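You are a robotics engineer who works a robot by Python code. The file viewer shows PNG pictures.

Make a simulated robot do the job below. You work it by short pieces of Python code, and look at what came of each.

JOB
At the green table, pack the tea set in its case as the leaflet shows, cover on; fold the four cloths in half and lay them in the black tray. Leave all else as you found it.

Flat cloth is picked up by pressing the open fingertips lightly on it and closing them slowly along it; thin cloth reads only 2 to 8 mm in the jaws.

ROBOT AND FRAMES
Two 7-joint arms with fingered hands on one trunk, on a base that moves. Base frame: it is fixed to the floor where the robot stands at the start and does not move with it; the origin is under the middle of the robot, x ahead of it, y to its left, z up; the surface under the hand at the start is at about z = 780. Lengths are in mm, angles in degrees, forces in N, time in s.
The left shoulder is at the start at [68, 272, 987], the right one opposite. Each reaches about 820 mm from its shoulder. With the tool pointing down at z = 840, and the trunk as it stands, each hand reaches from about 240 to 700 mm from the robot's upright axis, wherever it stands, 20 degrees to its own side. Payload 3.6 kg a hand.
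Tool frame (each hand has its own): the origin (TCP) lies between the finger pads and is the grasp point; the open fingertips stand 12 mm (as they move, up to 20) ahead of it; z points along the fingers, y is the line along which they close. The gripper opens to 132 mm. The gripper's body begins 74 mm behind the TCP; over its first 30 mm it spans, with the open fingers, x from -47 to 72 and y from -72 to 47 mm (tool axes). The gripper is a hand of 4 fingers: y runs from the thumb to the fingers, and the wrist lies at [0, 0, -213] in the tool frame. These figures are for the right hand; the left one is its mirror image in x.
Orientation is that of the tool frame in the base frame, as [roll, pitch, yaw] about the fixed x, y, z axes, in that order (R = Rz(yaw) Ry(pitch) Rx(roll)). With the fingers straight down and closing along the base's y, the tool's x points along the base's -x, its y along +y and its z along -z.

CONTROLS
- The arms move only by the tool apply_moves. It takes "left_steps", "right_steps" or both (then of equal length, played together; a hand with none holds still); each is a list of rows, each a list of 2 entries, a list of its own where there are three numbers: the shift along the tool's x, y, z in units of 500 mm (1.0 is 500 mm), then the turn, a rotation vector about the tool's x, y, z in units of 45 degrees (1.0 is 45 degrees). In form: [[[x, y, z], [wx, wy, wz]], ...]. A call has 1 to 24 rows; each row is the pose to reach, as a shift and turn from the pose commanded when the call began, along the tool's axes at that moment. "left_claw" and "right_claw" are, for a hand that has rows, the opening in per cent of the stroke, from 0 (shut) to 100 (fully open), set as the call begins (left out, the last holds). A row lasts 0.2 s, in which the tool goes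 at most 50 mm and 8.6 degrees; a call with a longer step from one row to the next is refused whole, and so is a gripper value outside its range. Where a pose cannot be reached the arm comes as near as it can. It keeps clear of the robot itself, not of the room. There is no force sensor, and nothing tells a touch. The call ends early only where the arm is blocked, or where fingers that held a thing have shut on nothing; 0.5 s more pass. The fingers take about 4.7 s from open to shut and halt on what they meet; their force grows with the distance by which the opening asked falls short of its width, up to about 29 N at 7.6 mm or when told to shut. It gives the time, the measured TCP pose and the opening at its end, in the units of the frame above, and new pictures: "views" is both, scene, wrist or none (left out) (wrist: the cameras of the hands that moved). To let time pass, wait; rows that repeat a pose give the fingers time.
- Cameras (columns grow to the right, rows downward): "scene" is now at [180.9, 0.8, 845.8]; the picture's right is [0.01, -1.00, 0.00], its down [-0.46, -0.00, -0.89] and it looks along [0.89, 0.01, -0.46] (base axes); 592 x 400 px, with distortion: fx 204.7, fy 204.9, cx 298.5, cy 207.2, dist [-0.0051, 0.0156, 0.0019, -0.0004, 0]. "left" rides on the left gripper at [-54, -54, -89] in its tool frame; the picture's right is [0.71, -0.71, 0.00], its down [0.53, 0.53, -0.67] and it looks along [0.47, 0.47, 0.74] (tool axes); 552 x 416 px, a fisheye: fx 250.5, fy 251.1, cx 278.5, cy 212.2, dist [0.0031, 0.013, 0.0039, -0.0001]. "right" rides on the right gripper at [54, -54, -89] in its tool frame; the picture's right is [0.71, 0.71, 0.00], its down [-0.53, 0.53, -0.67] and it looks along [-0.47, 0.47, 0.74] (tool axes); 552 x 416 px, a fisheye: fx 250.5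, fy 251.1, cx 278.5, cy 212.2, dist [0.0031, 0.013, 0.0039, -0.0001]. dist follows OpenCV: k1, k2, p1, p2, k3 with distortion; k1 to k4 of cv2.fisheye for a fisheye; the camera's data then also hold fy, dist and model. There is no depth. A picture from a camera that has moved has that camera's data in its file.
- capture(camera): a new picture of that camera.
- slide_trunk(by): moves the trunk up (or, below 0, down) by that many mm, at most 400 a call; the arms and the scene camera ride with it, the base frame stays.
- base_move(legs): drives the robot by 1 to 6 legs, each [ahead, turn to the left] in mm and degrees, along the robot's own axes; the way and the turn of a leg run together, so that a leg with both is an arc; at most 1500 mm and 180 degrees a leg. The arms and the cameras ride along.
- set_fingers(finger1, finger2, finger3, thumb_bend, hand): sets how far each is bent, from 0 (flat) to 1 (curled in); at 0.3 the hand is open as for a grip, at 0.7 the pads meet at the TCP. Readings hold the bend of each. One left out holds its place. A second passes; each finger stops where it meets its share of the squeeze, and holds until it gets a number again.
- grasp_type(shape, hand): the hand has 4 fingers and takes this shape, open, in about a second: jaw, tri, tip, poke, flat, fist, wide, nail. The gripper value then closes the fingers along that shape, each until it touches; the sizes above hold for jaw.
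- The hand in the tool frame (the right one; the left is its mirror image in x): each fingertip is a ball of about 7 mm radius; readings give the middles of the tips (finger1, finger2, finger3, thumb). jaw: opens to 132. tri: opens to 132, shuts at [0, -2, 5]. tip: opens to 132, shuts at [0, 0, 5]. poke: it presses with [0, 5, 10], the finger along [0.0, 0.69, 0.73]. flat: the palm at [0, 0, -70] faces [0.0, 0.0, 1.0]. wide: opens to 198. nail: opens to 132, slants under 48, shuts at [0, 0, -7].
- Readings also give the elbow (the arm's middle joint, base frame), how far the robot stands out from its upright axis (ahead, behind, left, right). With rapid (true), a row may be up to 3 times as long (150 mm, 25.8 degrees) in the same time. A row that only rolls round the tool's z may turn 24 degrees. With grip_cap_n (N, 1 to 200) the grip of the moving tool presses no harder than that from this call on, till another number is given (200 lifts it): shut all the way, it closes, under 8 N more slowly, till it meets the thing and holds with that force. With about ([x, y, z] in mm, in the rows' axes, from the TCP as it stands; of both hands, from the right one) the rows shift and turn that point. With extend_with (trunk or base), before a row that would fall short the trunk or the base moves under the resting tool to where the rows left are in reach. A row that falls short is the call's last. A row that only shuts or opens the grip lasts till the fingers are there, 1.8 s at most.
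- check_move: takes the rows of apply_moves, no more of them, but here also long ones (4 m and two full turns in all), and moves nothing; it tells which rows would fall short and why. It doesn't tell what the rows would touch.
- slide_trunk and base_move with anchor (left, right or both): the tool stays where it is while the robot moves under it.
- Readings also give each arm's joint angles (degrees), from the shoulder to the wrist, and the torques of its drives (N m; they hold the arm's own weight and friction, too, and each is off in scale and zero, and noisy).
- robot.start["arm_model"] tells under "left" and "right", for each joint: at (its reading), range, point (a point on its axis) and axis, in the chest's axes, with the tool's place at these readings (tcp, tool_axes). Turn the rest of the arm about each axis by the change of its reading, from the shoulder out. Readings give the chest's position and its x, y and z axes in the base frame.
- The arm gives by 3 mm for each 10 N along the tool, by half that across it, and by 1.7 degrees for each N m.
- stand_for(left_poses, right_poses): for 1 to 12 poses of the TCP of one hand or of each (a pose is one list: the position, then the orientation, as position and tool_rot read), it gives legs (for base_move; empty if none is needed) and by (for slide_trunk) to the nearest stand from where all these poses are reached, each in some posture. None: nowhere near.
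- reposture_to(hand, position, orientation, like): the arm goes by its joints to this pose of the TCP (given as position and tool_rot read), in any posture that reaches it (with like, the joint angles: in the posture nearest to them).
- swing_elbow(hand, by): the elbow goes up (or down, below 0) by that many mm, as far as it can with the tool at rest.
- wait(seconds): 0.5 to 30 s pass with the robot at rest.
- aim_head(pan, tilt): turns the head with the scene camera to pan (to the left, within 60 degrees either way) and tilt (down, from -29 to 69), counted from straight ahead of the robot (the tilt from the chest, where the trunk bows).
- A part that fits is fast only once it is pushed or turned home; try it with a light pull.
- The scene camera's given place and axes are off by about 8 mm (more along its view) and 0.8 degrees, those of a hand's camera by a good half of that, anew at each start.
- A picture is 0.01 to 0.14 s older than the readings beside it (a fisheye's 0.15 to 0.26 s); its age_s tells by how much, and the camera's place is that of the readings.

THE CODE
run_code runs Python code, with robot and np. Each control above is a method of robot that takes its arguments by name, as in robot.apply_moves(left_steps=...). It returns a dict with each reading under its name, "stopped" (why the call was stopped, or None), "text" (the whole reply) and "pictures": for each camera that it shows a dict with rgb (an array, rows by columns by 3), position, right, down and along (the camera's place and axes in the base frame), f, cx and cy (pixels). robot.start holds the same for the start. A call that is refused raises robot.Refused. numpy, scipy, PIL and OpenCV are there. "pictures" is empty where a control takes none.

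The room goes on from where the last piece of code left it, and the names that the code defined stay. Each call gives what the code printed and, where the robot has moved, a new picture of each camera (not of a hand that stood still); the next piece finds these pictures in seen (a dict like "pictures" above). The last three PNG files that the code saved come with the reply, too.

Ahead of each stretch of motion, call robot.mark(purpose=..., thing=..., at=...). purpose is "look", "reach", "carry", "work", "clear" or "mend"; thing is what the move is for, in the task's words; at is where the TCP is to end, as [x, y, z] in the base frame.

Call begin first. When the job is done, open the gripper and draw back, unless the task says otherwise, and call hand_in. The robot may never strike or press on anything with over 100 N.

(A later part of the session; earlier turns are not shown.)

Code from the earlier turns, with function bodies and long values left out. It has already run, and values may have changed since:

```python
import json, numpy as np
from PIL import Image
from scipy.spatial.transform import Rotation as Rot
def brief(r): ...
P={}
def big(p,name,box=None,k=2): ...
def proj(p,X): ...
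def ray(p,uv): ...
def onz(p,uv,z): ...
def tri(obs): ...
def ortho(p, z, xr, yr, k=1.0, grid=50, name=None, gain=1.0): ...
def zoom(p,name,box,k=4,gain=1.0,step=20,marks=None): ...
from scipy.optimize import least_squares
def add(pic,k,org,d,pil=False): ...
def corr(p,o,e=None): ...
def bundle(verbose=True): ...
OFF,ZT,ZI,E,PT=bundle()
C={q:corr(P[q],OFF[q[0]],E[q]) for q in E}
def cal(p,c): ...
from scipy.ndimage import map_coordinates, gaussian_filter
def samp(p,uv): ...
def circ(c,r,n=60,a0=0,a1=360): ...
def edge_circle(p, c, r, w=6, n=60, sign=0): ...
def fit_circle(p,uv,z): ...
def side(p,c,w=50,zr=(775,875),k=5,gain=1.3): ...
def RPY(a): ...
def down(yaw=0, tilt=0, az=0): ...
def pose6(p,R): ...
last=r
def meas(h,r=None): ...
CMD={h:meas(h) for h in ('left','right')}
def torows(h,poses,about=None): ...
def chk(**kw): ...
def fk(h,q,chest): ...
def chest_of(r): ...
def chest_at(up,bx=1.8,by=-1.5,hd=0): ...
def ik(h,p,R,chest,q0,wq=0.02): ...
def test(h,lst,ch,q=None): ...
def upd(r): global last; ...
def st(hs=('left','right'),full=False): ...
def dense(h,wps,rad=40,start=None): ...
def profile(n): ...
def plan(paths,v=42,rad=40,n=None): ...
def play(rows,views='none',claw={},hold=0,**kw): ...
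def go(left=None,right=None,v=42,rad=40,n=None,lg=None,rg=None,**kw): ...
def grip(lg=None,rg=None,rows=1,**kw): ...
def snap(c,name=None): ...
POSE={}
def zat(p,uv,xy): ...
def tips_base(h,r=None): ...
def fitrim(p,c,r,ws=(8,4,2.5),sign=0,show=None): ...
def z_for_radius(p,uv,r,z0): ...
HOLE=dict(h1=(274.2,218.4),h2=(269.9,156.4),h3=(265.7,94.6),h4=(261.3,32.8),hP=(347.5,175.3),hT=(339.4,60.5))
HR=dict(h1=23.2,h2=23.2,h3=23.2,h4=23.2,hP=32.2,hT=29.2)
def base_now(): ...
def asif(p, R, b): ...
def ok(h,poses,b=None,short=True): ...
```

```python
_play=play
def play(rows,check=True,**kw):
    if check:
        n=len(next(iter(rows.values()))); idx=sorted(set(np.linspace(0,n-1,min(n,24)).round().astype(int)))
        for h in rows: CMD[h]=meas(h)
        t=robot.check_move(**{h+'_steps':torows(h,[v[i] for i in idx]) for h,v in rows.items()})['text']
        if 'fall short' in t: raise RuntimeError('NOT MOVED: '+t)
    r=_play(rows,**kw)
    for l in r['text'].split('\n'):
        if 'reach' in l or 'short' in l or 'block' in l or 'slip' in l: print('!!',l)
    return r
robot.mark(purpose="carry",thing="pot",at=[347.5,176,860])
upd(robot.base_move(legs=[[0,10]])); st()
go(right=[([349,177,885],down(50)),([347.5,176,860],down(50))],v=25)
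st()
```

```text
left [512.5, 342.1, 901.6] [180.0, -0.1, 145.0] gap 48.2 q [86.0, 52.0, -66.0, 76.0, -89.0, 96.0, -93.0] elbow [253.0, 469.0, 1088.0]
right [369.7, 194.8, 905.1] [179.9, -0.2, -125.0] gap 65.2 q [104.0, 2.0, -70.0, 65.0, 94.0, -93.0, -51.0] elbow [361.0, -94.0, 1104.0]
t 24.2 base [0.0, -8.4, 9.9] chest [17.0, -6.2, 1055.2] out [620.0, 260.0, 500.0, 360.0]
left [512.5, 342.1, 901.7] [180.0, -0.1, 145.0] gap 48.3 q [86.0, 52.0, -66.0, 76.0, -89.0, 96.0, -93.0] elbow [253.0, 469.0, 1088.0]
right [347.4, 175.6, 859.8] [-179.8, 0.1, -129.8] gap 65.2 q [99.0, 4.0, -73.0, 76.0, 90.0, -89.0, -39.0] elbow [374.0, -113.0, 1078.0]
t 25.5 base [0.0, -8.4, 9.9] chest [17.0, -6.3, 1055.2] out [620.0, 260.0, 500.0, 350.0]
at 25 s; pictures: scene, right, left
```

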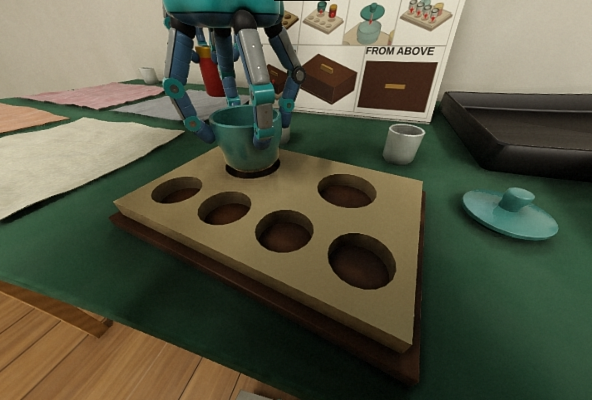

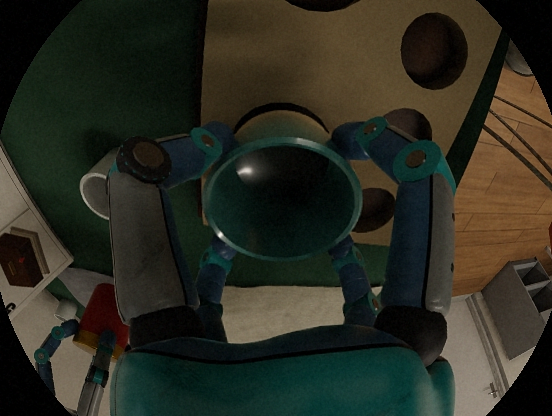

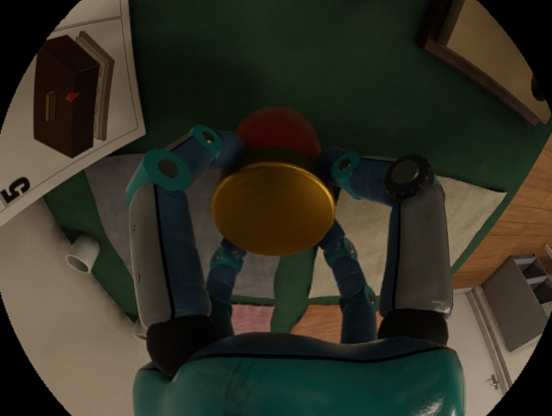

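```python
for c,n in (('left','l4'),('right','r4'),('scene','s6')): P[n]=seen[c]; POSE[n]=last
grip(lg=0,rows=1,grip_cap_n=26); st(('left',),True)
IC=np.mean([PT[k][:2] for k in ('iFL','iFR','iNR','iNL')],0)
def insert_model():
    pts=[];nrm=[];tag=[]
    for n,c in HOLE.items():
        X=circ((*c,ZI),HR[n],40); pts.append(X); nrm.append((X-[*c,ZI])/HR[n]); tag+=[n]*40
    cs=[PT[k] for k in ('iFL','iFR','iNR','iNL')]
    for i in range(4):
        a,b=cs[i],cs[(i+1)%4]; t=np.linspace(.03,.97,30)[:,None]; X=a+(b-a)*t; X[:,2]=ZI
        d=(b-a)/np.linalg.norm(b-a); nn=np.array([d[1],-d[0],0])
        if nn[:2]@(IC-a[:2])<0: nn=-nn
        pts.append(X); nrm.append(np.tile(nn,(30,1))); tag+=['e%d'%i]*30
    return np.vstack(pts),np.vstack(nrm),np.array(tag)   # normals point into the bright top face
IM=insert_model()
def xf(X,d,c=None):
    c=np.r_[IC,0] if c is None else c
    return Rot.from_euler('z',d[3],degrees=True).apply(X-c)+c+d[:3]
def fit_insert(p,d0=(0,0,0,0),ws=(7,4,2),name=None,skip=(),zs=3):
    X0,N0,tag=IM; m=~np.isin(tag,list(skip)); X0,N0=X0[m],N0[m]; d=np.array(d0,float); H,W=p['rgb'].shape[:2]
    for w in ws:
        X=xf(X0,d); N=Rot.from_euler('z',d[3],degrees=True).apply(N0); o=np.arange(-w-1,w+1.01,0.1)
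        uv=np.nan_to_num(proj(p,X[:,None]+o[None,:,None]*N[:,None]),nan=-9); I=samp(p,uv)
        g=np.gradient(gaussian_filter(I[...,0]+I[...,1],(0,4)),axis=1); j=g[:,10:-10].argmax(1)+10; ii=np.arange(len(X))
        u=uv[ii,j]; col=I[ii,np.minimum(j+15,len(o)-1)]
        good=(u[:,0]>3)&(u[:,0]<W-4)&(u[:,1]>3)&(u[:,1]<H-4)&(col[:,0]>col[:,2]*1.35)&(col[:,1]>col[:,0]*0.72)&(col[:,0]>col[:,1]*0.98)&(g[ii,j]>0.35)
        def f(x):
            Q=onz(p,u[good],ZI+x[2]); Xm=xf(X0[good],x); Nn=Rot.from_euler('z',x[3],degrees=True).apply(N0[good])
            return np.r_[((Q-Xm)*Nn).sum(1),x[2]/zs*0.5]
        so=least_squares(f,d,loss='cauchy',f_scale=0.4); d=so.x
    print('insert d',np.round(d,2),'n',good.sum(),'med',np.round(np.median(np.abs(so.fun)),2))
    return d,u[good]
def hole(n,d): return xf(np.array([*HOLE[n],ZI]),d)
pr=cal(P['r4'],'r'); ps=cal(P['s6'],'s')
d,u=fit_insert(pr); x,e,uv=fitrim(pr,(347.5,174,867),35.3,ws=(4,2),sign=-1); print('R: hole',hole('hP',d),'pot',z_for_radius(pr,uv,35.3,867),x,e)
a=zoom(pr,None,(140,0,500,300),2.3,1.8,marks=np.vstack([u,uv]))
d,u=fit_insert(ps); x,e,uv=fitrim(ps,(347.5,174,867),35.3,ws=(5,3),sign=-1); print('S: hole',hole('hP',d),'pot',z_for_radius(ps,uv,35.3,867),x,e)
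b=zoom(ps,None,(140,80,340,230),4.6,1.5,marks=np.vstack([u,uv]))
Image.fromarray(np.hstack([a[:690],b[:690]])).save('a.png')
```

```text
left [512.4, 342.1, 901.7] [180.0, -0.1, 145.0] gap 48.0 q [86.0, 52.0, -66.0, 76.0, -89.0, 96.0, -93.0] elbow [253.0, 469.0, 1088.0]
   tips [[-36.0, 0.2, 4.4], [0.1, 35.2, 4.8], [25.0, 0.4, 3.1], [0.2, -25.2, 4.4]] bend [0.52, 0.53, 0.59, 0.57] tau [16.06, 4.75, 5.74, -0.17, 0.04, 0.01, 0.03]
t 26.2 base [0.0, -8.4, 9.9] chest [17.0, -6.3, 1055.2] out [620.0, 260.0, 500.0, 350.0]
insert d [ 2.28  1.29 -1.86 -0.3 ] n 134 med 0.2
R: hole [350.05352998 176.39467883 808.66768722] pot [348.76819546 173.93418321 867.42411129] [348.73064314 174.31485782  35.48542438] 0.2640936047951463
insert d [-0.07 -0.15  0.32  0.03] n 333 med 0.28
S: hole [347.40098343 175.16319228 810.84782447] pot [335.96046923 167.17990181 871.12837406] [347.56295363 175.82537613  37.69486277] 0.9656314731893083
at 26 s; pictures: scene, a.png
```

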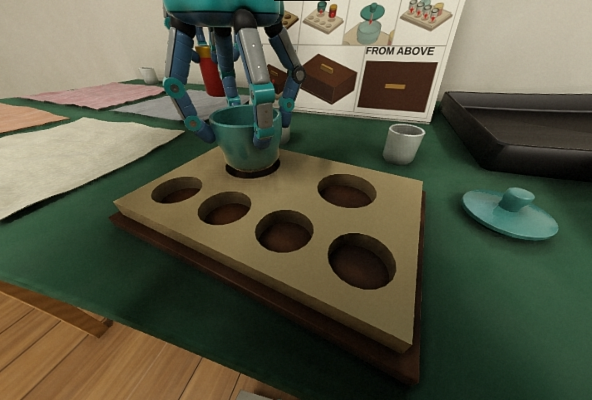

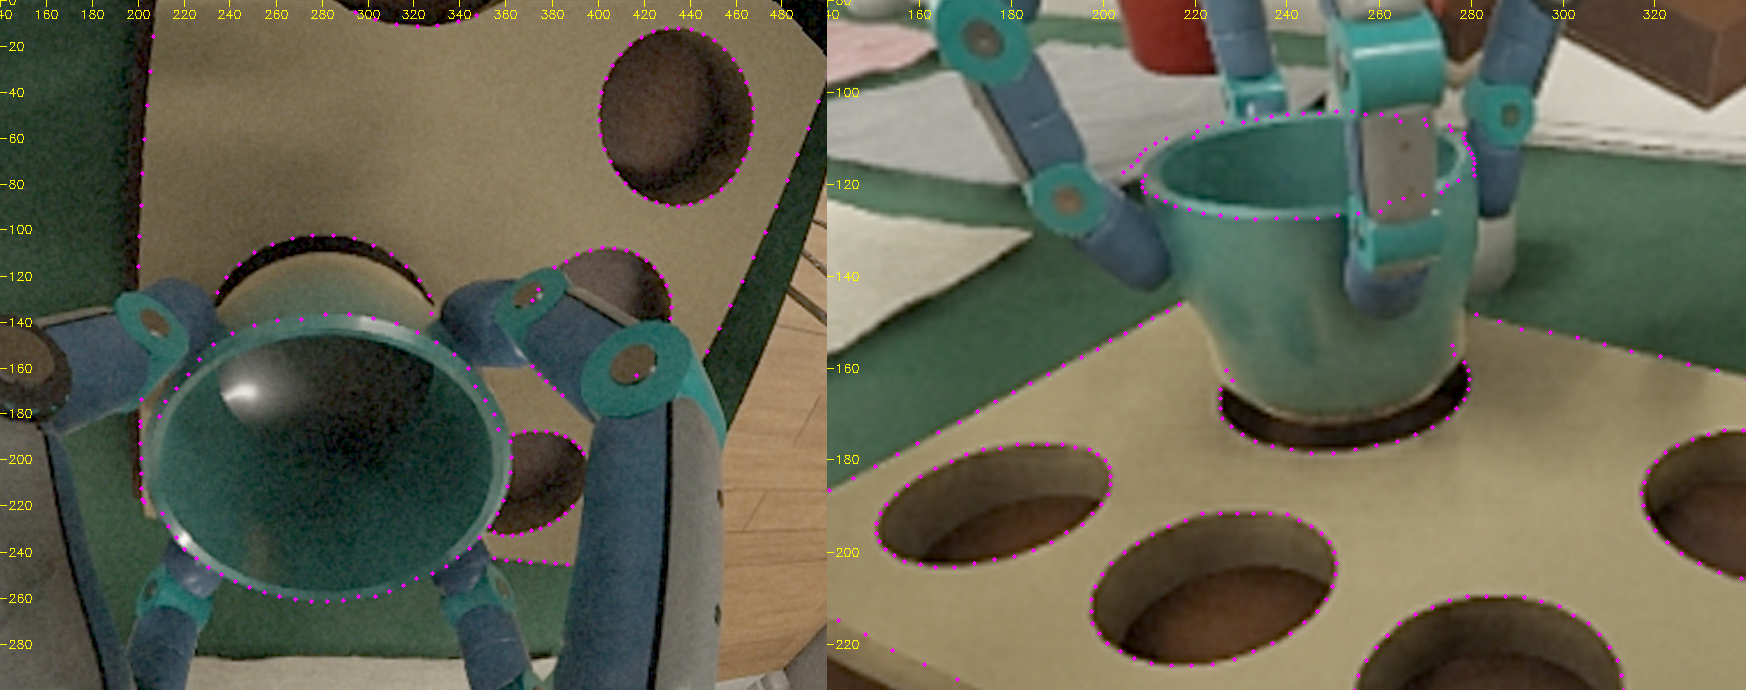

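```python
robot.mark(purpose="carry",thing="pot",at=[348.4,177.2,835.5])
go(right=[([348.4,177.2,852],down(50)),([348.4,177.2,835.5],down(50))],v=9,rad=4)
st(('right',),True)
robot.mark(purpose="clear",thing="pot",at=[348.4,177.2,835.5])
grip(rg=88); st(('right',),True)
```

```text
right [348.4, 177.9, 838.8] [179.8, 0.1, -130.2] gap 65.1 q [97.0, 3.0, -75.0, 75.0, 89.0, -88.0, -39.0] elbow [373.0, -111.0, 1065.0]
   tips [[37.6, 0.2, 5.2], [-0.3, 40.3, 5.2], [-40.7, 0.3, 5.3], [-0.3, -39.0, 5.8]] bend [0.51, 0.5, 0.5, 0.5] tau [10.05, 3.09, 3.8, 0.01, -0.03, 0.09, 0.06]
t 27.7 base [0.0, -8.4, 9.9] chest [16.4, -6.5, 1055.6] out [620.0, 260.0, 500.0, 360.0]
right [348.3, 177.3, 835.3] [179.8, -0.1, -130.2] gap 86.0 q [97.0, 3.0, -75.0, 75.0, 89.0, -88.0, -39.0] elbow [373.0, -111.0, 1063.0]
   tips [[49.6, 0.1, 4.7], [-0.2, 49.6, 4.7], [-50.4, -0.7, 5.9], [0.0, -49.7, 4.5]] bend [0.44, 0.44, 0.43, 0.45] tau [12.61, 4.46, 5.95, 0.23, 0.09, 0.0, 0.05]
t 29.2 base [0.0, -8.4, 9.9] chest [16.9, -6.3, 1055.5] out [620.0, 260.0, 500.0, 360.0]
at 29 s; pictures: scene, right
```

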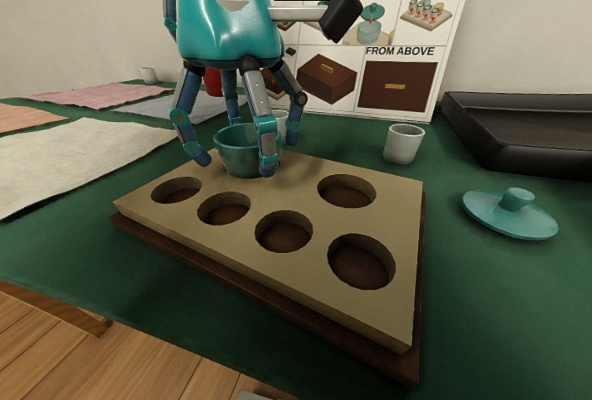

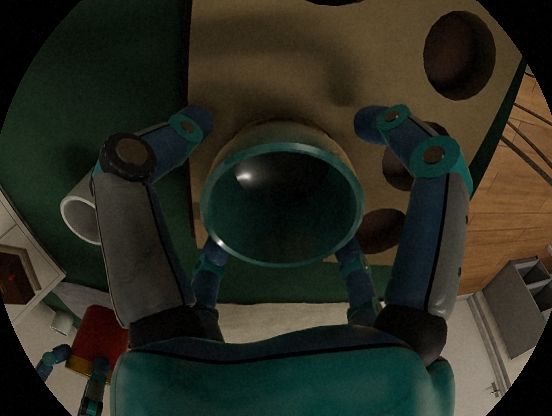

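```python
for c,n in (('right','r5'),('scene','s7')): P[n]=seen[c]; POSE[n]=last
pr=cal(P['r5'],'r'); ps=cal(P['s7'],'s')
d,u=fit_insert(pr,(2,1,-2,0)); x,e,uv=fitrim(pr,(349.5,176,846),35.3,ws=(4,2),sign=-1); print('R: hole',hole('hP',d),'pot',z_for_radius(pr,uv,35.3,846),x,e)
a=zoom(pr,None,(140,0,500,300),2.3,1.8,marks=np.vstack([u,uv]))
d,u=fit_insert(ps)
b=zoom(ps,None,(170,95,320,207),6.2,1.5,marks=proj(ps,np.vstack([circ((347.5,175.3,846),35.5,30),circ((347.5,175.3,ZI),32.2,30)])))
Image.fromarray(np.hstack([a[:690],b[:690]])).save('a.png')
# hole depth from the scene camera
for n in ('h3','h4','hT'):
    c=hole(n,d); best=[]
    for dep in np.arange(10,20,0.5):
        X=circ((c[0],c[1],c[2]-dep),HR[n],20,-30,60); N=(X-[c[0],c[1],c[2]-dep])/HR[n]
        I1=samp(ps,proj(ps,X+N*1.5));I0=samp(ps,proj(ps,X-N*1.5)); best.append(((I1[:,1]/I1[:,0]-I0[:,1]/I0[:,0]).mean(),dep))
    print(n,max(best))
```

```text
insert d [ 2.12  1.9  -0.86 -0.51] n 130 med 0.22
R: hole [350.09136121 176.86729194 809.66503938] pot [349.487257   175.76925056 847.26291321] [349.36396586 176.96884606  35.88296125] 0.28045424337286917
insert d [-0.43  0.14  0.22 -0.02] n 321 med 0.29
h3 (np.float64(0.14080293762518506), np.float64(15.0))
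h4 (np.float64(0.1027767544769784), np.float64(15.0))
hT (np.float64(0.13991788682093909), np.float64(15.5))
at 29 s; pictures: a.png
```

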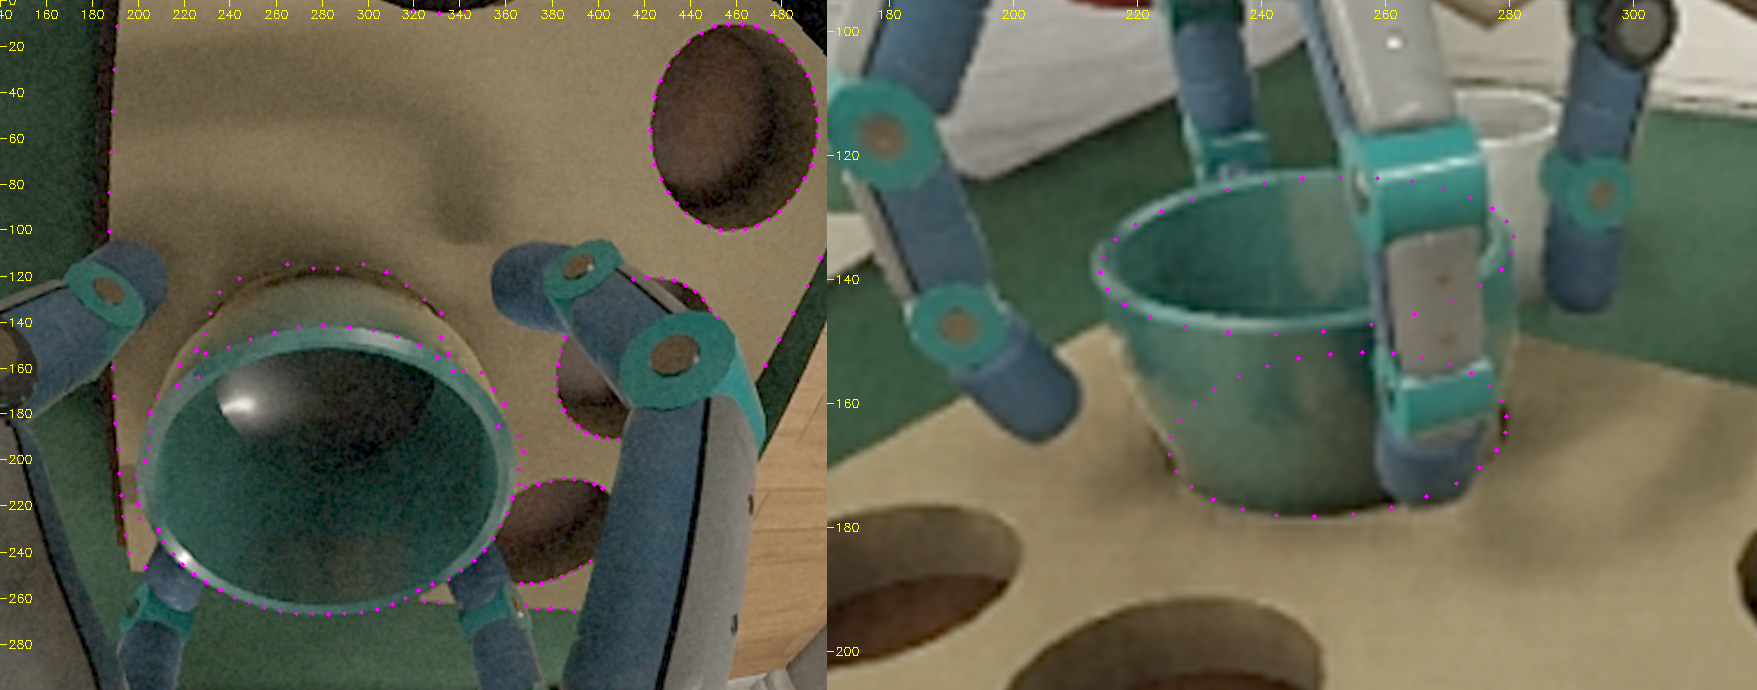

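```python
robot.mark(purpose="reach",thing="pot lid",at=[389,-92,862])
go(right=[([348.4,177,885],down(50)),([380,-70,890],down(50)),([389,-92,862],down(50))],rg=88,rad=30)
robot.mark(purpose="carry",thing="tin",at=[339.4,60.5,882])
try:
    go(left=[([470,250,925],down(-38)),([345,70,925],down(-40)),([339.4,60.5,882],down(-40))],right=[([389,-92,858],down(50))],rg=50,rad=30)
except RuntimeError as e: print(e)
st(full=True)
```

```text
left [338.7, 60.5, 881.4] [179.9, -0.2, 140.2] gap 47.6 q [92.0, 27.0, -69.0, 110.0, -88.0, 94.0, -39.0] elbow [313.0, 348.0, 1078.0]
   tips [[-36.0, 0.2, 4.4], [0.1, 35.2, 3.6], [25.0, 0.4, 3.1], [-0.4, -25.8, 5.7]] bend [0.53, 0.53, 0.59, 0.57] tau [13.32, 3.9, 6.12, -0.03, 0.05, -0.02, -0.01]
right [389.4, -92.2, 858.6] [-179.9, -0.1, -129.9] gap 50.0 q [83.0, 52.0, -70.0, 123.0, 91.0, -90.0, -42.0] elbow [398.0, -381.0, 1076.0]
   tips [[30.1, 0.5, 5.1], [0.7, 31.1, 5.0], [-32.1, -0.2, 4.8], [-0.3, -32.1, 4.8]] bend [0.55, 0.55, 0.55, 0.55] tau [11.14, 4.5, 5.75, 0.1, 0.07, 0.0, 0.05]
t 34.4 base [0.0, -8.4, 9.9] chest [16.8, -6.3, 1055.3] out [430.0, 260.0, 360.0, 500.0]
at 34 s; pictures: scene, right, left
```

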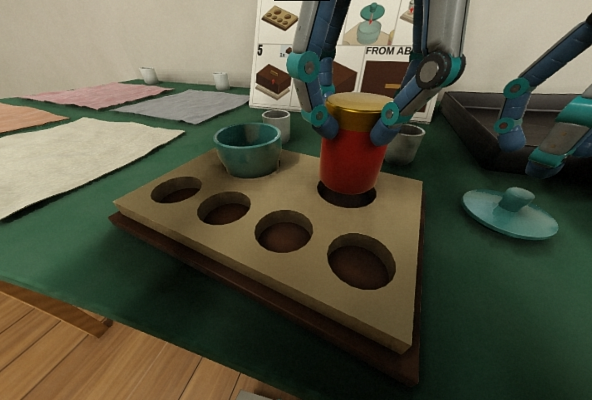

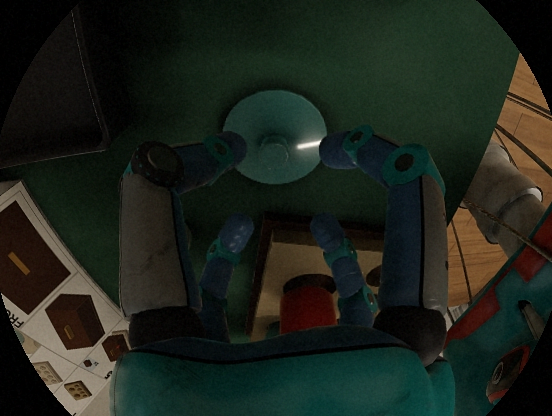

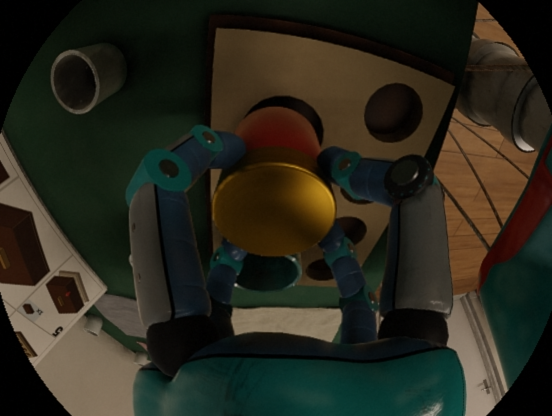

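```python
for c,n in (('left','l6'),('right','r6'),('scene','s8')): P[n]=seen[c]; POSE[n]=last
pl=cal(P['l6'],'l'); pr=cal(P['r6'],'r'); ps=cal(P['s8'],'s')
d,u=fit_insert(pl,skip=('hP',)); x,e,uv=fitrim(pl,(342,60,893),27.3,ws=(5,3,2),sign=-1); print('L: hole',hole('hT',d),'tin',z_for_radius(pl,uv,27.4,893),x,e)
a=zoom(pl,None,(140,0,500,300),2.3,1.8,marks=np.vstack([u,uv]))
d,u=fit_insert(ps,skip=('hP',)); print(hole('hT',d))
b=side(ps,(339.4,60.5),w=50,zr=(790,905),k=6)
c=side(pr,(339.4,60.5),w=50,zr=(790,905),k=6,gain=1.8)
Image.fromarray(np.hstack([a[:690],b[:690]])).save('a.png')
x,e,uv=fitrim(pr,(389,-92,795),35.6,ws=(6,3,2),sign=-1); print('lid',x,e,z_for_radius(pr,uv,35.6,795))
Image.fromarray(np.hstack([c[:690],ortho(pr,816,(340,455),(-150,-35),6,grid=10,gain=2.5)[:690]])).save('b.png')
```

```text
insert d [-2.85  0.12 -2.91  0.12] n 195 med 0.2
L: hole [336.68863237  60.6856849  807.61094709] tin [341.70758889  60.63465563 891.35283489] [341.79046433  59.07469088  26.82643433] 0.3764883479296177
insert d [-0.56  0.11  0.24 -0.07] n 277 med 0.29
[338.77156081  60.57490279 810.76300297]
lid [395.13981023 -92.51892972  35.30948955] 0.19747717198755055 [395.1149932  -91.91329617 793.74738148]
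at 34 s; pictures: a.png, b.png
```

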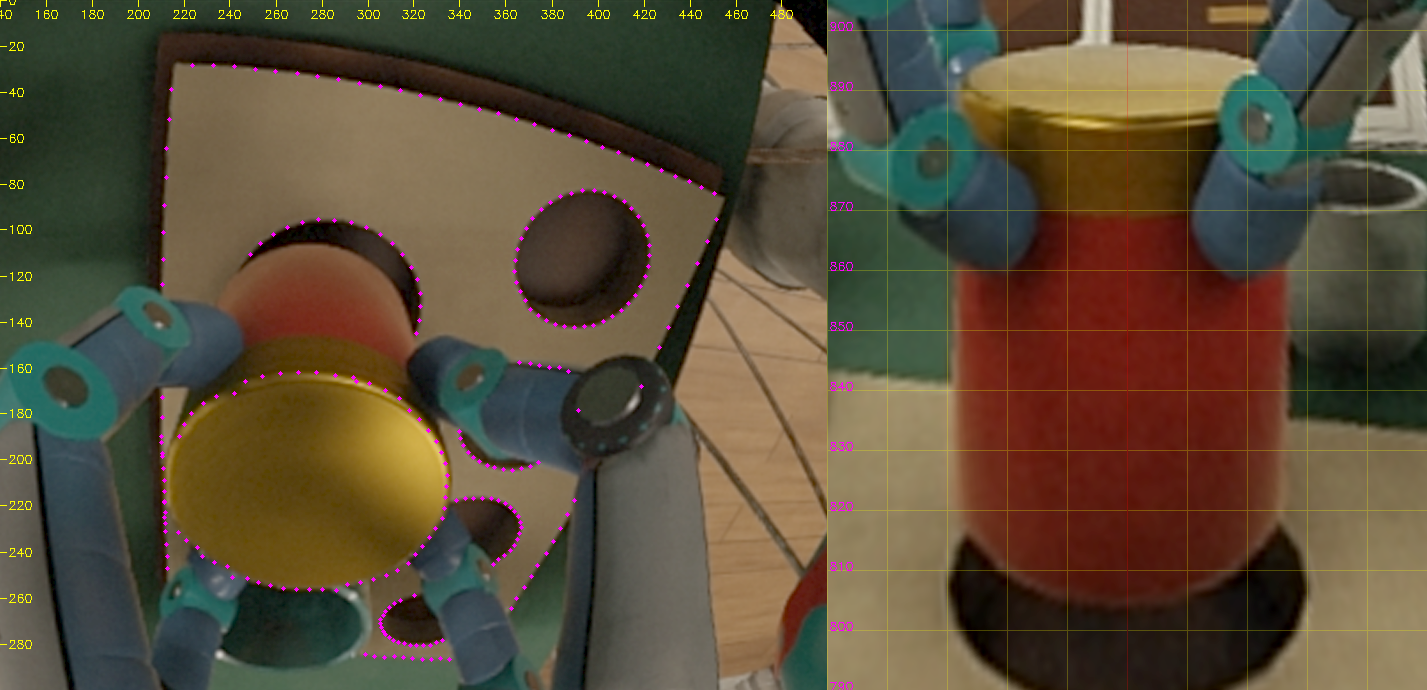

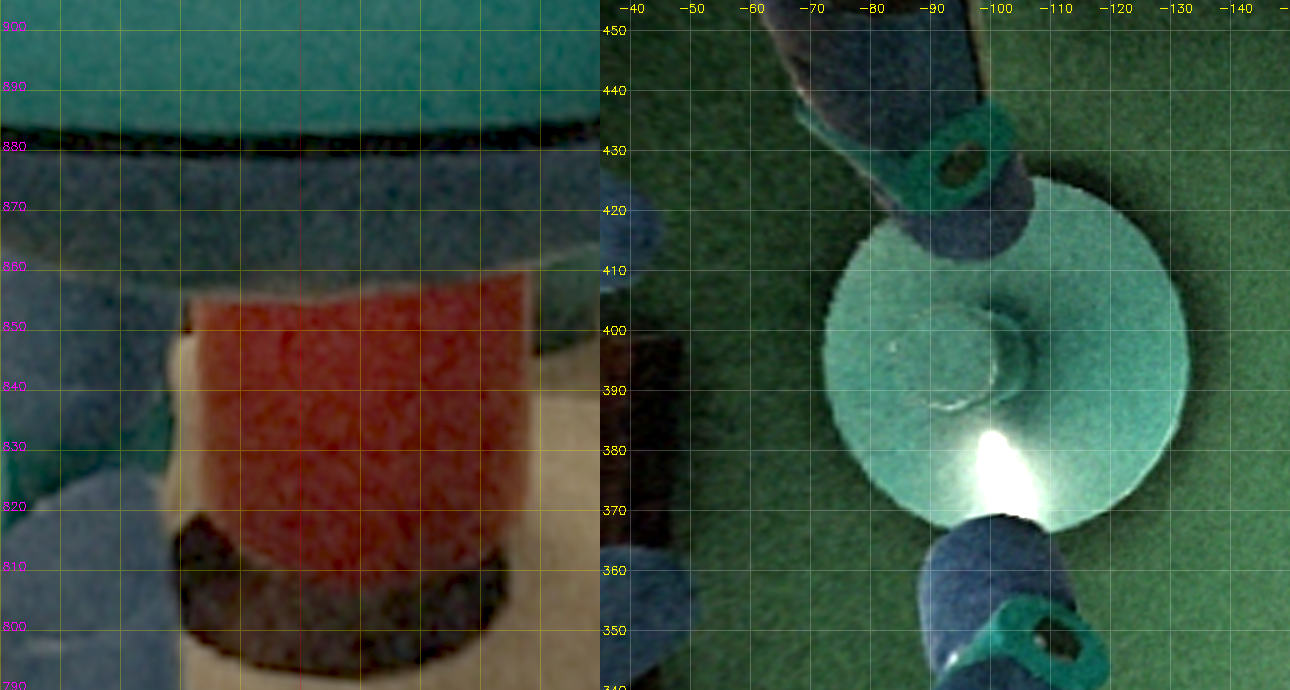

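```python
robot.mark(purpose="carry",thing="tin",at=[334.2,59.3,853.5])
go(left=[([334.2,59.3,875],down(-40)),([334.2,59.3,853.5],down(-40))],right=[([395,-91.5,845],down(50)),([395,-91.5,817],down(50))],v=11,rad=4,rg=40)
st(full=True)
P['s9']=robot.capture(camera='scene')['pictures']['scene']; ps=cal(P['s9'],'s')
Image.fromarray(np.hstack([side(ps,(339.4,60.5),w=50,zr=(780,895),k=6),side(ps,(389,-92),w=50,zr=(780,895),k=6)])).save('a.png')
```

```text
left [335.0, 59.3, 855.8] [-179.8, 0.3, 139.7] gap 47.7 q [89.0, 27.0, -71.0, 111.0, -92.0, 91.0, -39.0] elbow [313.0, 349.0, 1063.0]
   tips [[-36.0, 0.2, 4.4], [0.1, 35.2, 3.6], [25.0, 0.4, 3.1], [-0.4, -25.8, 5.7]] bend [0.53, 0.53, 0.59, 0.57] tau [12.2, 3.1, 4.79, 0.36, 0.05, -0.05, 0.07]
right [394.3, -92.1, 817.3] [-179.8, -0.1, -129.9] gap 40.4 q [79.0, 51.0, -73.0, 122.0, 85.0, -87.0, -44.0] elbow [398.0, -380.0, 1052.0]
   tips [[27.5, -0.2, 4.2], [-0.2, 26.2, 5.3], [-26.4, 0.3, 4.9], [-0.6, -26.4, 5.3]] bend [0.58, 0.58, 0.58, 0.58] tau [11.61, 4.26, 5.9, 0.63, 0.11, -0.01, 0.05]
t 36.1 base [0.0, -8.4, 9.9] chest [16.6, -6.4, 1055.3] out [430.0, 260.0, 360.0, 500.0]
at 36 s; pictures: scene, right, left, a.png
```

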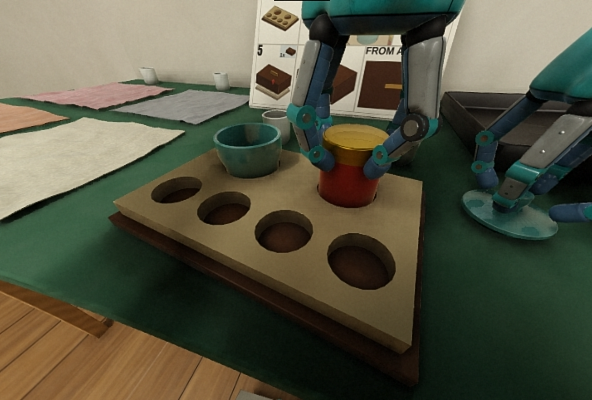

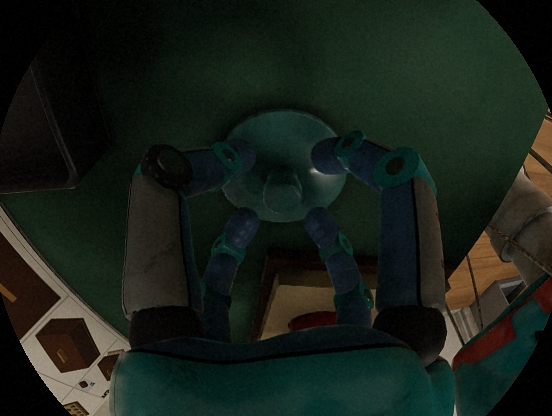

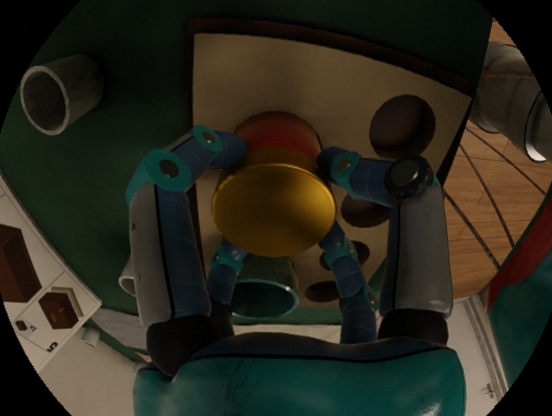

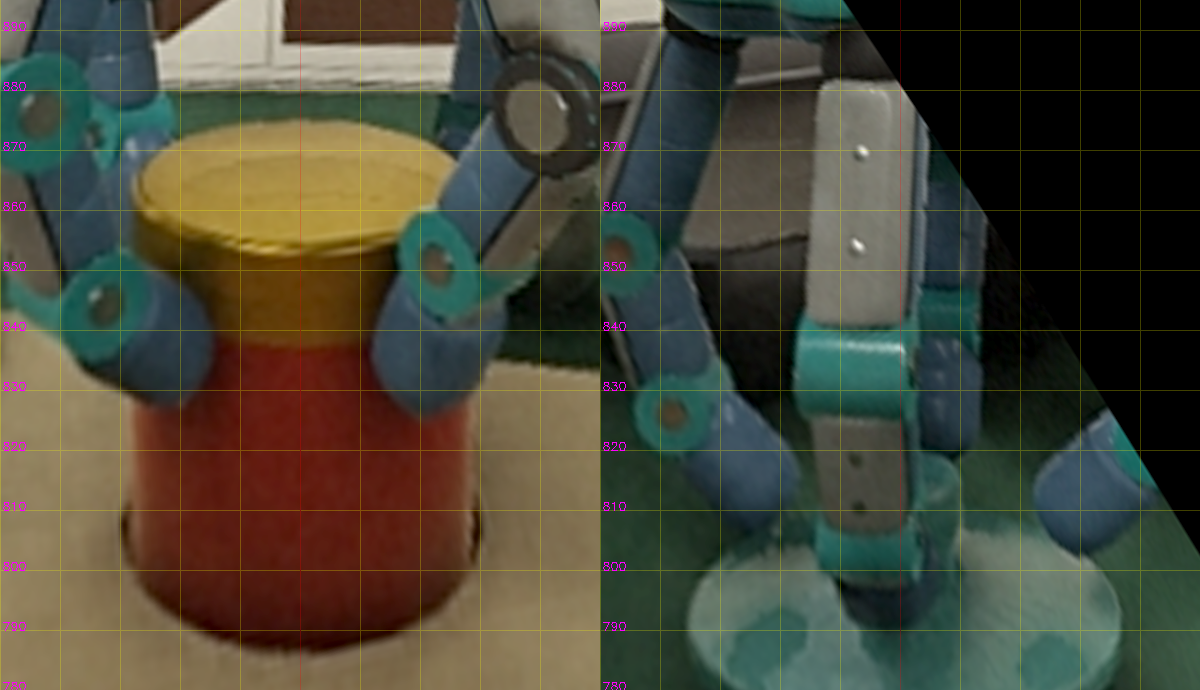

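```python
robot.mark(purpose="reach",thing="pot lid",at=[394,-91.5,813.5])
go(left=[([334.6,59.3,856],down(-40))],right=[([394,-91.3,813.5],down(50))],n=1,lg=80,hold=1)
robot.mark(purpose="reach",thing="pot lid",at=[394,-91.5,813.5])
grip(rg=0,grip_cap_n=14)
st(full=True)
```

```text
left [334.4, 59.5, 854.5] [-180.0, -0.2, 140.2] gap 80.2 q [89.0, 27.0, -71.0, 111.0, -91.0, 92.0, -38.0] elbow [313.0, 347.0, 1062.0]
   tips [[-46.9, -0.1, 4.9], [0.0, 47.0, 3.9], [46.3, 0.3, 5.3], [0.2, -47.2, 5.5]] bend [0.45, 0.46, 0.46, 0.46] tau [13.08, 2.99, 5.79, 0.17, 0.01, 0.0, 0.05]
right [393.8, -90.9, 813.0] [179.7, 0.1, -129.9] gap 14.5 q [78.0, 51.0, -73.0, 122.0, 84.0, -86.0, -44.0] elbow [397.0, -381.0, 1049.0]
   tips [[13.1, 0.4, 4.9], [0.1, 14.0, 6.0], [-13.7, 0.3, 4.7], [0.1, -13.0, 5.4]] bend [0.67, 0.66, 0.66, 0.65] tau [11.54, 3.73, 6.0, 0.54, 0.06, -0.01, 0.05]
t 38.9 base [0.0, -8.4, 9.9] chest [16.8, -6.4, 1055.3] out [430.0, 260.0, 360.0, 500.0]
at 39 s; pictures: scene, right, left
```

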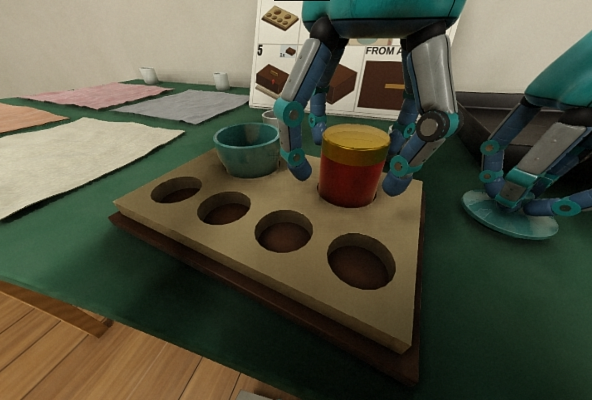

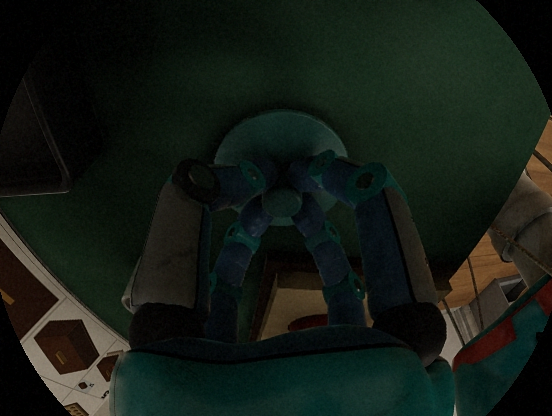

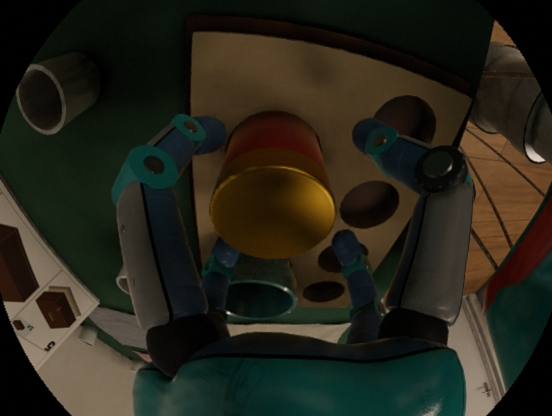

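```python
for uv in [(528,708),(548,695)]: print('left leg foot',onz(C['s2'],np.array(uv)/2.5,0))
for uv in [(922,800),(905,775)]: print('right leg foot',onz(C['s3'],np.array(uv)/2.5,0))
for uv in [(368,578),(400,500)]: print('stool foot',onz(C['s2'],np.array(uv)/2.5,0))
robot.mark(purpose="reach",thing="cup",at=[475,208,875])
go(left=[([335,60,905],down(-40)),([455,190,905],down(-49)),([475,208,872],down(-49))],right=[([394,-91.3,850],down(50)),([385,-85,915],down(50))],rad=30)
st(full=True)
```

```text
left leg foot [135.50190924 883.78134804   0.        ]
left leg foot [185.67101712 885.70372646   0.        ]
right leg foot [ 259.61091661 -561.97883719    0.        ]
right leg foot [ 312.69444435 -569.81574169    0.        ]
stool foot [ -69.99768829 1592.4975649     0.        ]
stool foot [  91.92345668 1938.67973636    0.        ]
left [474.7, 208.0, 871.2] [179.9, 0.0, 130.9] gap 80.2 q [86.0, 42.0, -68.0, 89.0, -91.0, 93.0, -84.0] elbow [283.0, 425.0, 1071.0]
   tips [[-46.9, -0.1, 4.9], [0.0, 47.0, 3.9], [46.3, 0.3, 5.3], [0.2, -47.2, 5.5]] bend [0.45, 0.46, 0.46, 0.46] tau [15.61, 4.7, 5.84, 0.43, -0.04, -0.04, 0.1]
right [385.8, -84.8, 915.3] [-180.0, -0.1, -130.3] gap 13.4 q [89.0, 52.0, -65.0, 122.0, 99.0, -94.0, -41.0] elbow [399.0, -373.0, 1105.0]
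   tips [[13.1, 0.4, 4.9], [0.0, 12.6, 4.5], [-13.7, 0.3, 4.7], [0.1, -13.0, 5.4]] bend [0.67, 0.66, 0.66, 0.66] tau [11.75, 4.17, 6.09, -0.32, 0.14, 0.03, 0.09]
t 41.2 base [0.0, -8.4, 9.9] chest [16.9, -6.4, 1055.3] out [570.0, 260.0, 440.0, 490.0]
at 41 s; pictures: scene, right, left
```

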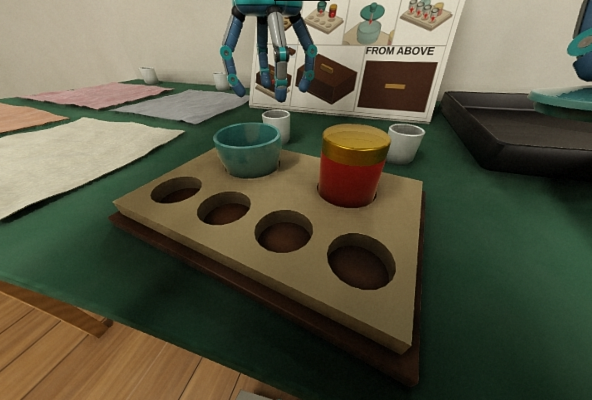

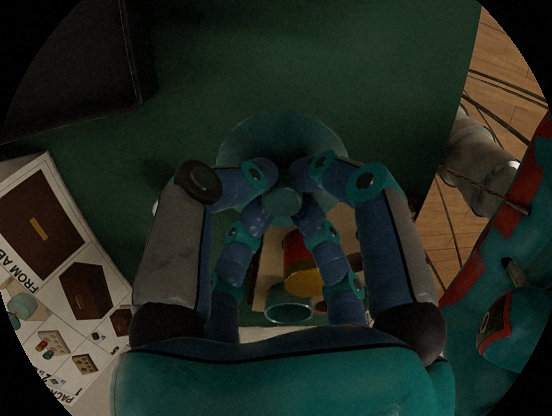

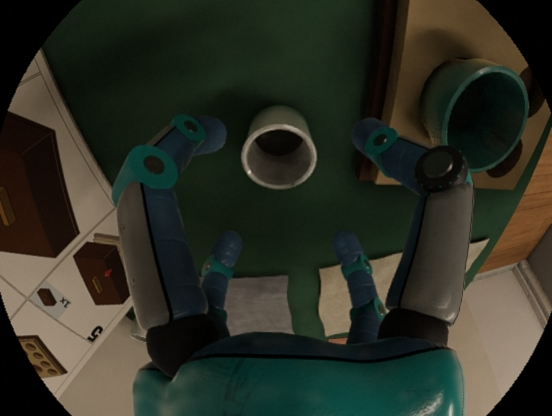

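```python
for c,n in (('left','l7'),('right','r7'),('scene','s10')): P[n]=seen[c]; POSE[n]=last
OFF['l'][0]=-4.9
pl=cal(P['l7'],'l')
x,e,uv=fitrim(pl,(478,208,829),22.6,ws=(6,3,2),sign=-1); cA=z_for_radius(pl,uv,22.6,829); print('cup',x,e,cA)
zoom(pl,'a.png',(140,60,420,300),2.8,1.6,marks=np.vstack([uv,proj(pl,tips_base('left'))]))
assert e<0.4 and np.hypot(cA[0]-477,cA[1]-208)<8
robot.mark(purpose="reach",thing="cup",at=[cA[0],cA[1],823])
go(left=[([cA[0],cA[1],855],down(-49)),([cA[0],cA[1],823],down(-49))],v=22,rad=10,lg=66)
grip(lg=0,grip_cap_n=20)
st(('left',),full=True)
```

```text
cup [479.20027887 208.84480495  22.70340714] 0.011862084718270438 [479.17463322 208.49993248 829.59781275]
left [479.7, 207.7, 823.9] [179.8, 0.1, 131.0] gap 37.0 q [82.0, 40.0, -70.0, 87.0, -95.0, 89.0, -85.0] elbow [284.0, 422.0, 1046.0]
   tips [[-26.9, -0.6, 4.5], [-0.8, 26.6, 5.4], [25.0, 0.5, 5.4], [-0.4, -24.2, 4.8]] bend [0.58, 0.58, 0.59, 0.59] tau [15.58, 3.89, 5.96, 0.37, 0.03, -0.01, 0.05]
t 44.4 base [0.0, -8.4, 9.9] chest [16.9, -6.4, 1055.3] out [560.0, 260.0, 440.0, 490.0]
at 44 s; pictures: scene, left, a.png
```

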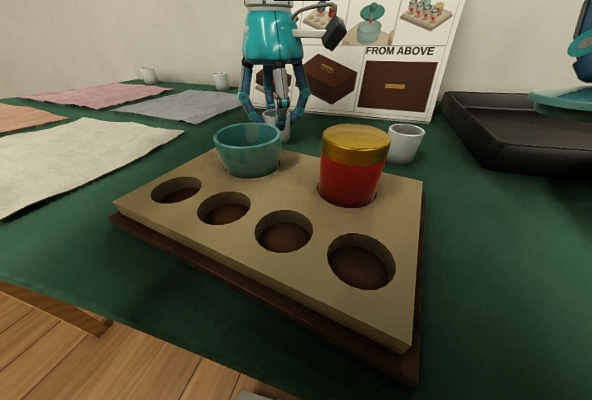

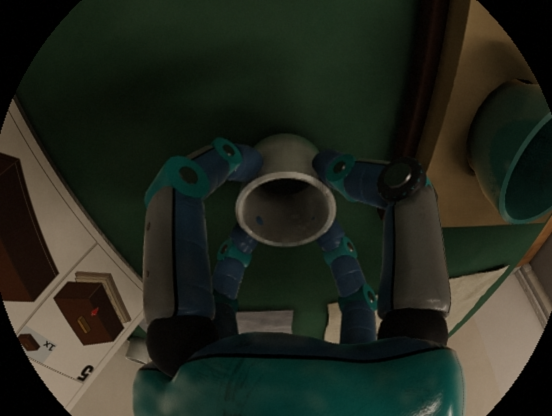

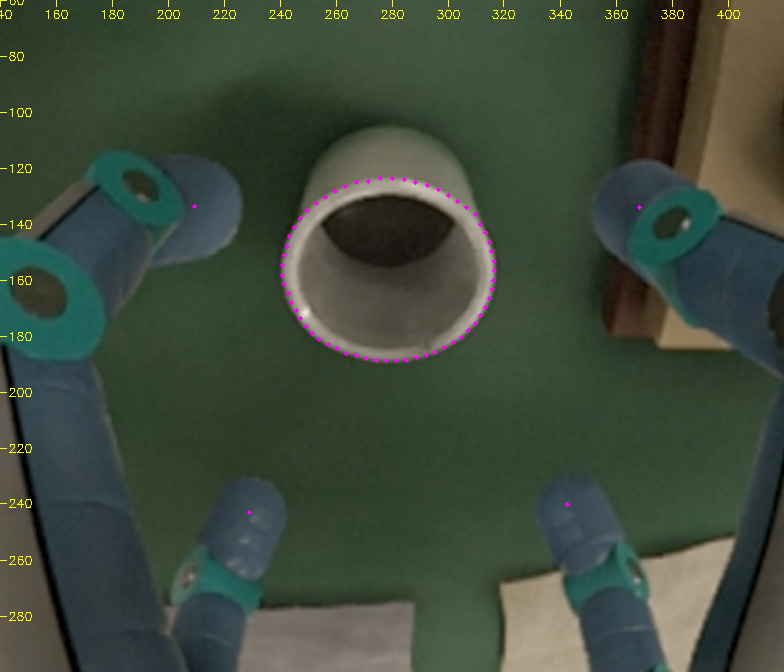

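```python
robot.mark(purpose="carry",thing="pot lid",at=[348.4,177.2,884])
go(left=[([479.5,210,885],down(-49)),([410,385,900],down(-49))],right=[([360,20,917],down(50)),([348.4,170,915],down(50)),([348.4,177.2,884],down(50))],rad=25)
st(full=True)
for c,n in (('right','r8'),('scene','s11')): P[n]=robot.capture(camera=c)['pictures'][c]; POSE[n]=last
pr=cal(P['r8'],'r'); ps=cal(P['s11'],'s')
Image.fromarray(np.hstack([side(ps,(347.5,175.3),w=50,zr=(800,915),k=6),zoom(pr,None,(170,60,400,290),3,2.0)[:690]])).save('a.png')
```

```text
left [409.7, 385.7, 900.0] [-179.8, 0.0, 130.9] gap 37.0 q [77.0, 72.0, -62.0, 103.0, -85.0, 93.0, -100.0] elbow [167.0, 543.0, 1095.0]
   tips [[-26.9, -0.6, 4.5], [-0.8, 26.6, 5.4], [25.0, 0.5, 5.4], [-0.4, -24.2, 4.8]] bend [0.58, 0.58, 0.59, 0.59] tau [12.52, 4.53, 5.87, -0.48, -0.01, 0.06, 0.1]
right [347.8, 177.1, 883.4] [-179.7, 0.1, -129.8] gap 13.8 q [102.0, 5.0, -73.0, 76.0, 93.0, -90.0, -39.0] elbow [372.0, -110.0, 1097.0]
   tips [[13.1, 0.4, 4.9], [0.0, 12.6, 4.5], [-13.7, 0.3, 4.7], [0.1, -13.0, 5.4]] bend [0.67, 0.66, 0.66, 0.66] tau [12.12, 5.69, 6.25, 0.05, -0.02, 0.07, 0.09]
t 46.7 base [0.0, -8.4, 9.9] chest [16.6, -6.4, 1055.9] out [520.0, 260.0, 580.0, 350.0]
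at 47 s; pictures: scene, right, left, a.png
```

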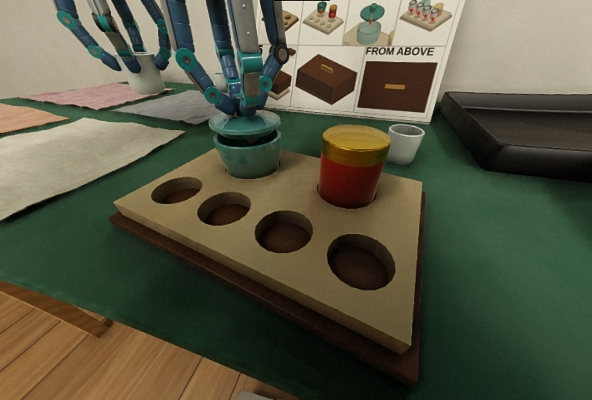

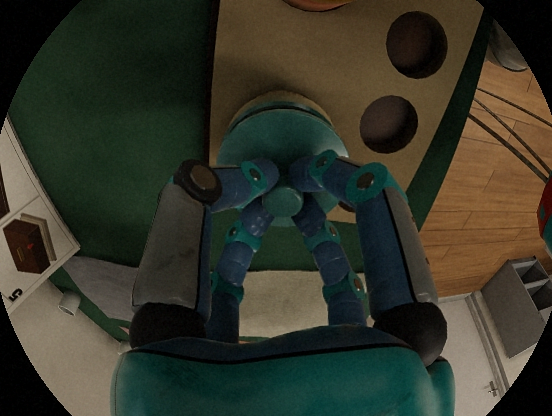

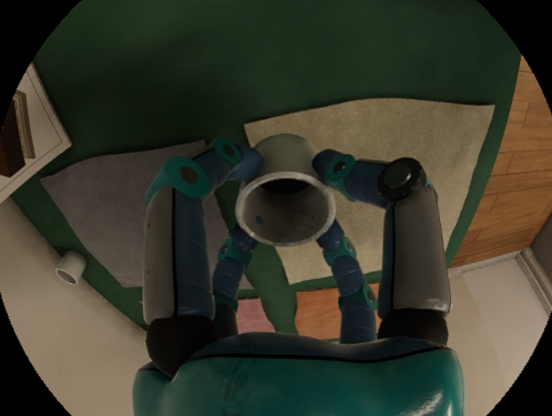

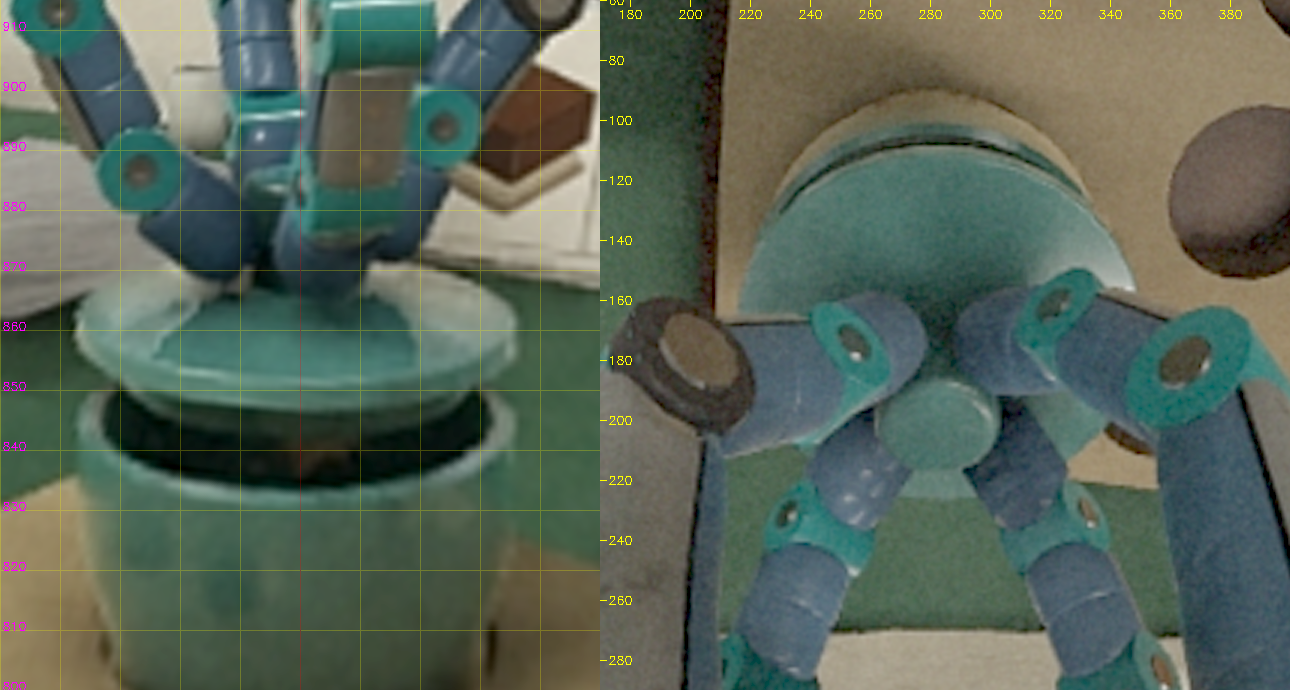

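```python
d,u=fit_insert(pr,(2,1,-1,0),skip=('hP','hT')); print(hole('hP',d))
def arc_fit(p,c,r,a0,a1,w=2.5,sign=-1,n=40):
    c=np.array(c,float)
    for it in range(3):
        uv=edge_circle(p,c,r,w,n=180,sign=sign); X=onz(p,uv,c[2]); a=(np.degrees(np.arctan2(X[:,1]-c[1],X[:,0]-c[0]))-a0)%360
        m=a<(a1-a0); so=least_squares(lambda x:np.hypot(X[m,0]-x[0],X[m,1]-x[1])-r,c[:2],loss='cauchy',f_scale=.4); c[:2]=so.x
    return c,np.median(np.abs(so.fun)),uv[m]
cl,e,u1=arc_fit(pr,(348.5,176,863),35.8,-160,0,w=1.8); print('lid',cl,e)
cp,e,u2=arc_fit(pr,(349.5,176,846),35.6,-120,-50,w=1.8,sign=1); print('pot',cp,e)
zoom(pr,'a.png',(200,70,370,230),5,2.0,marks=np.vstack([u1,u2]));
```

```text
insert d [ 2.1   1.93 -1.93 -0.31] n 128 med 0.19
[349.88837221 177.03038831 808.59213458]
lid [349.21317461 175.4326093  863.        ] 0.21481538384100674
pot [349.01225852 176.28319924 846.        ] 0.226089431000549
at 47 s; pictures: a.png
```

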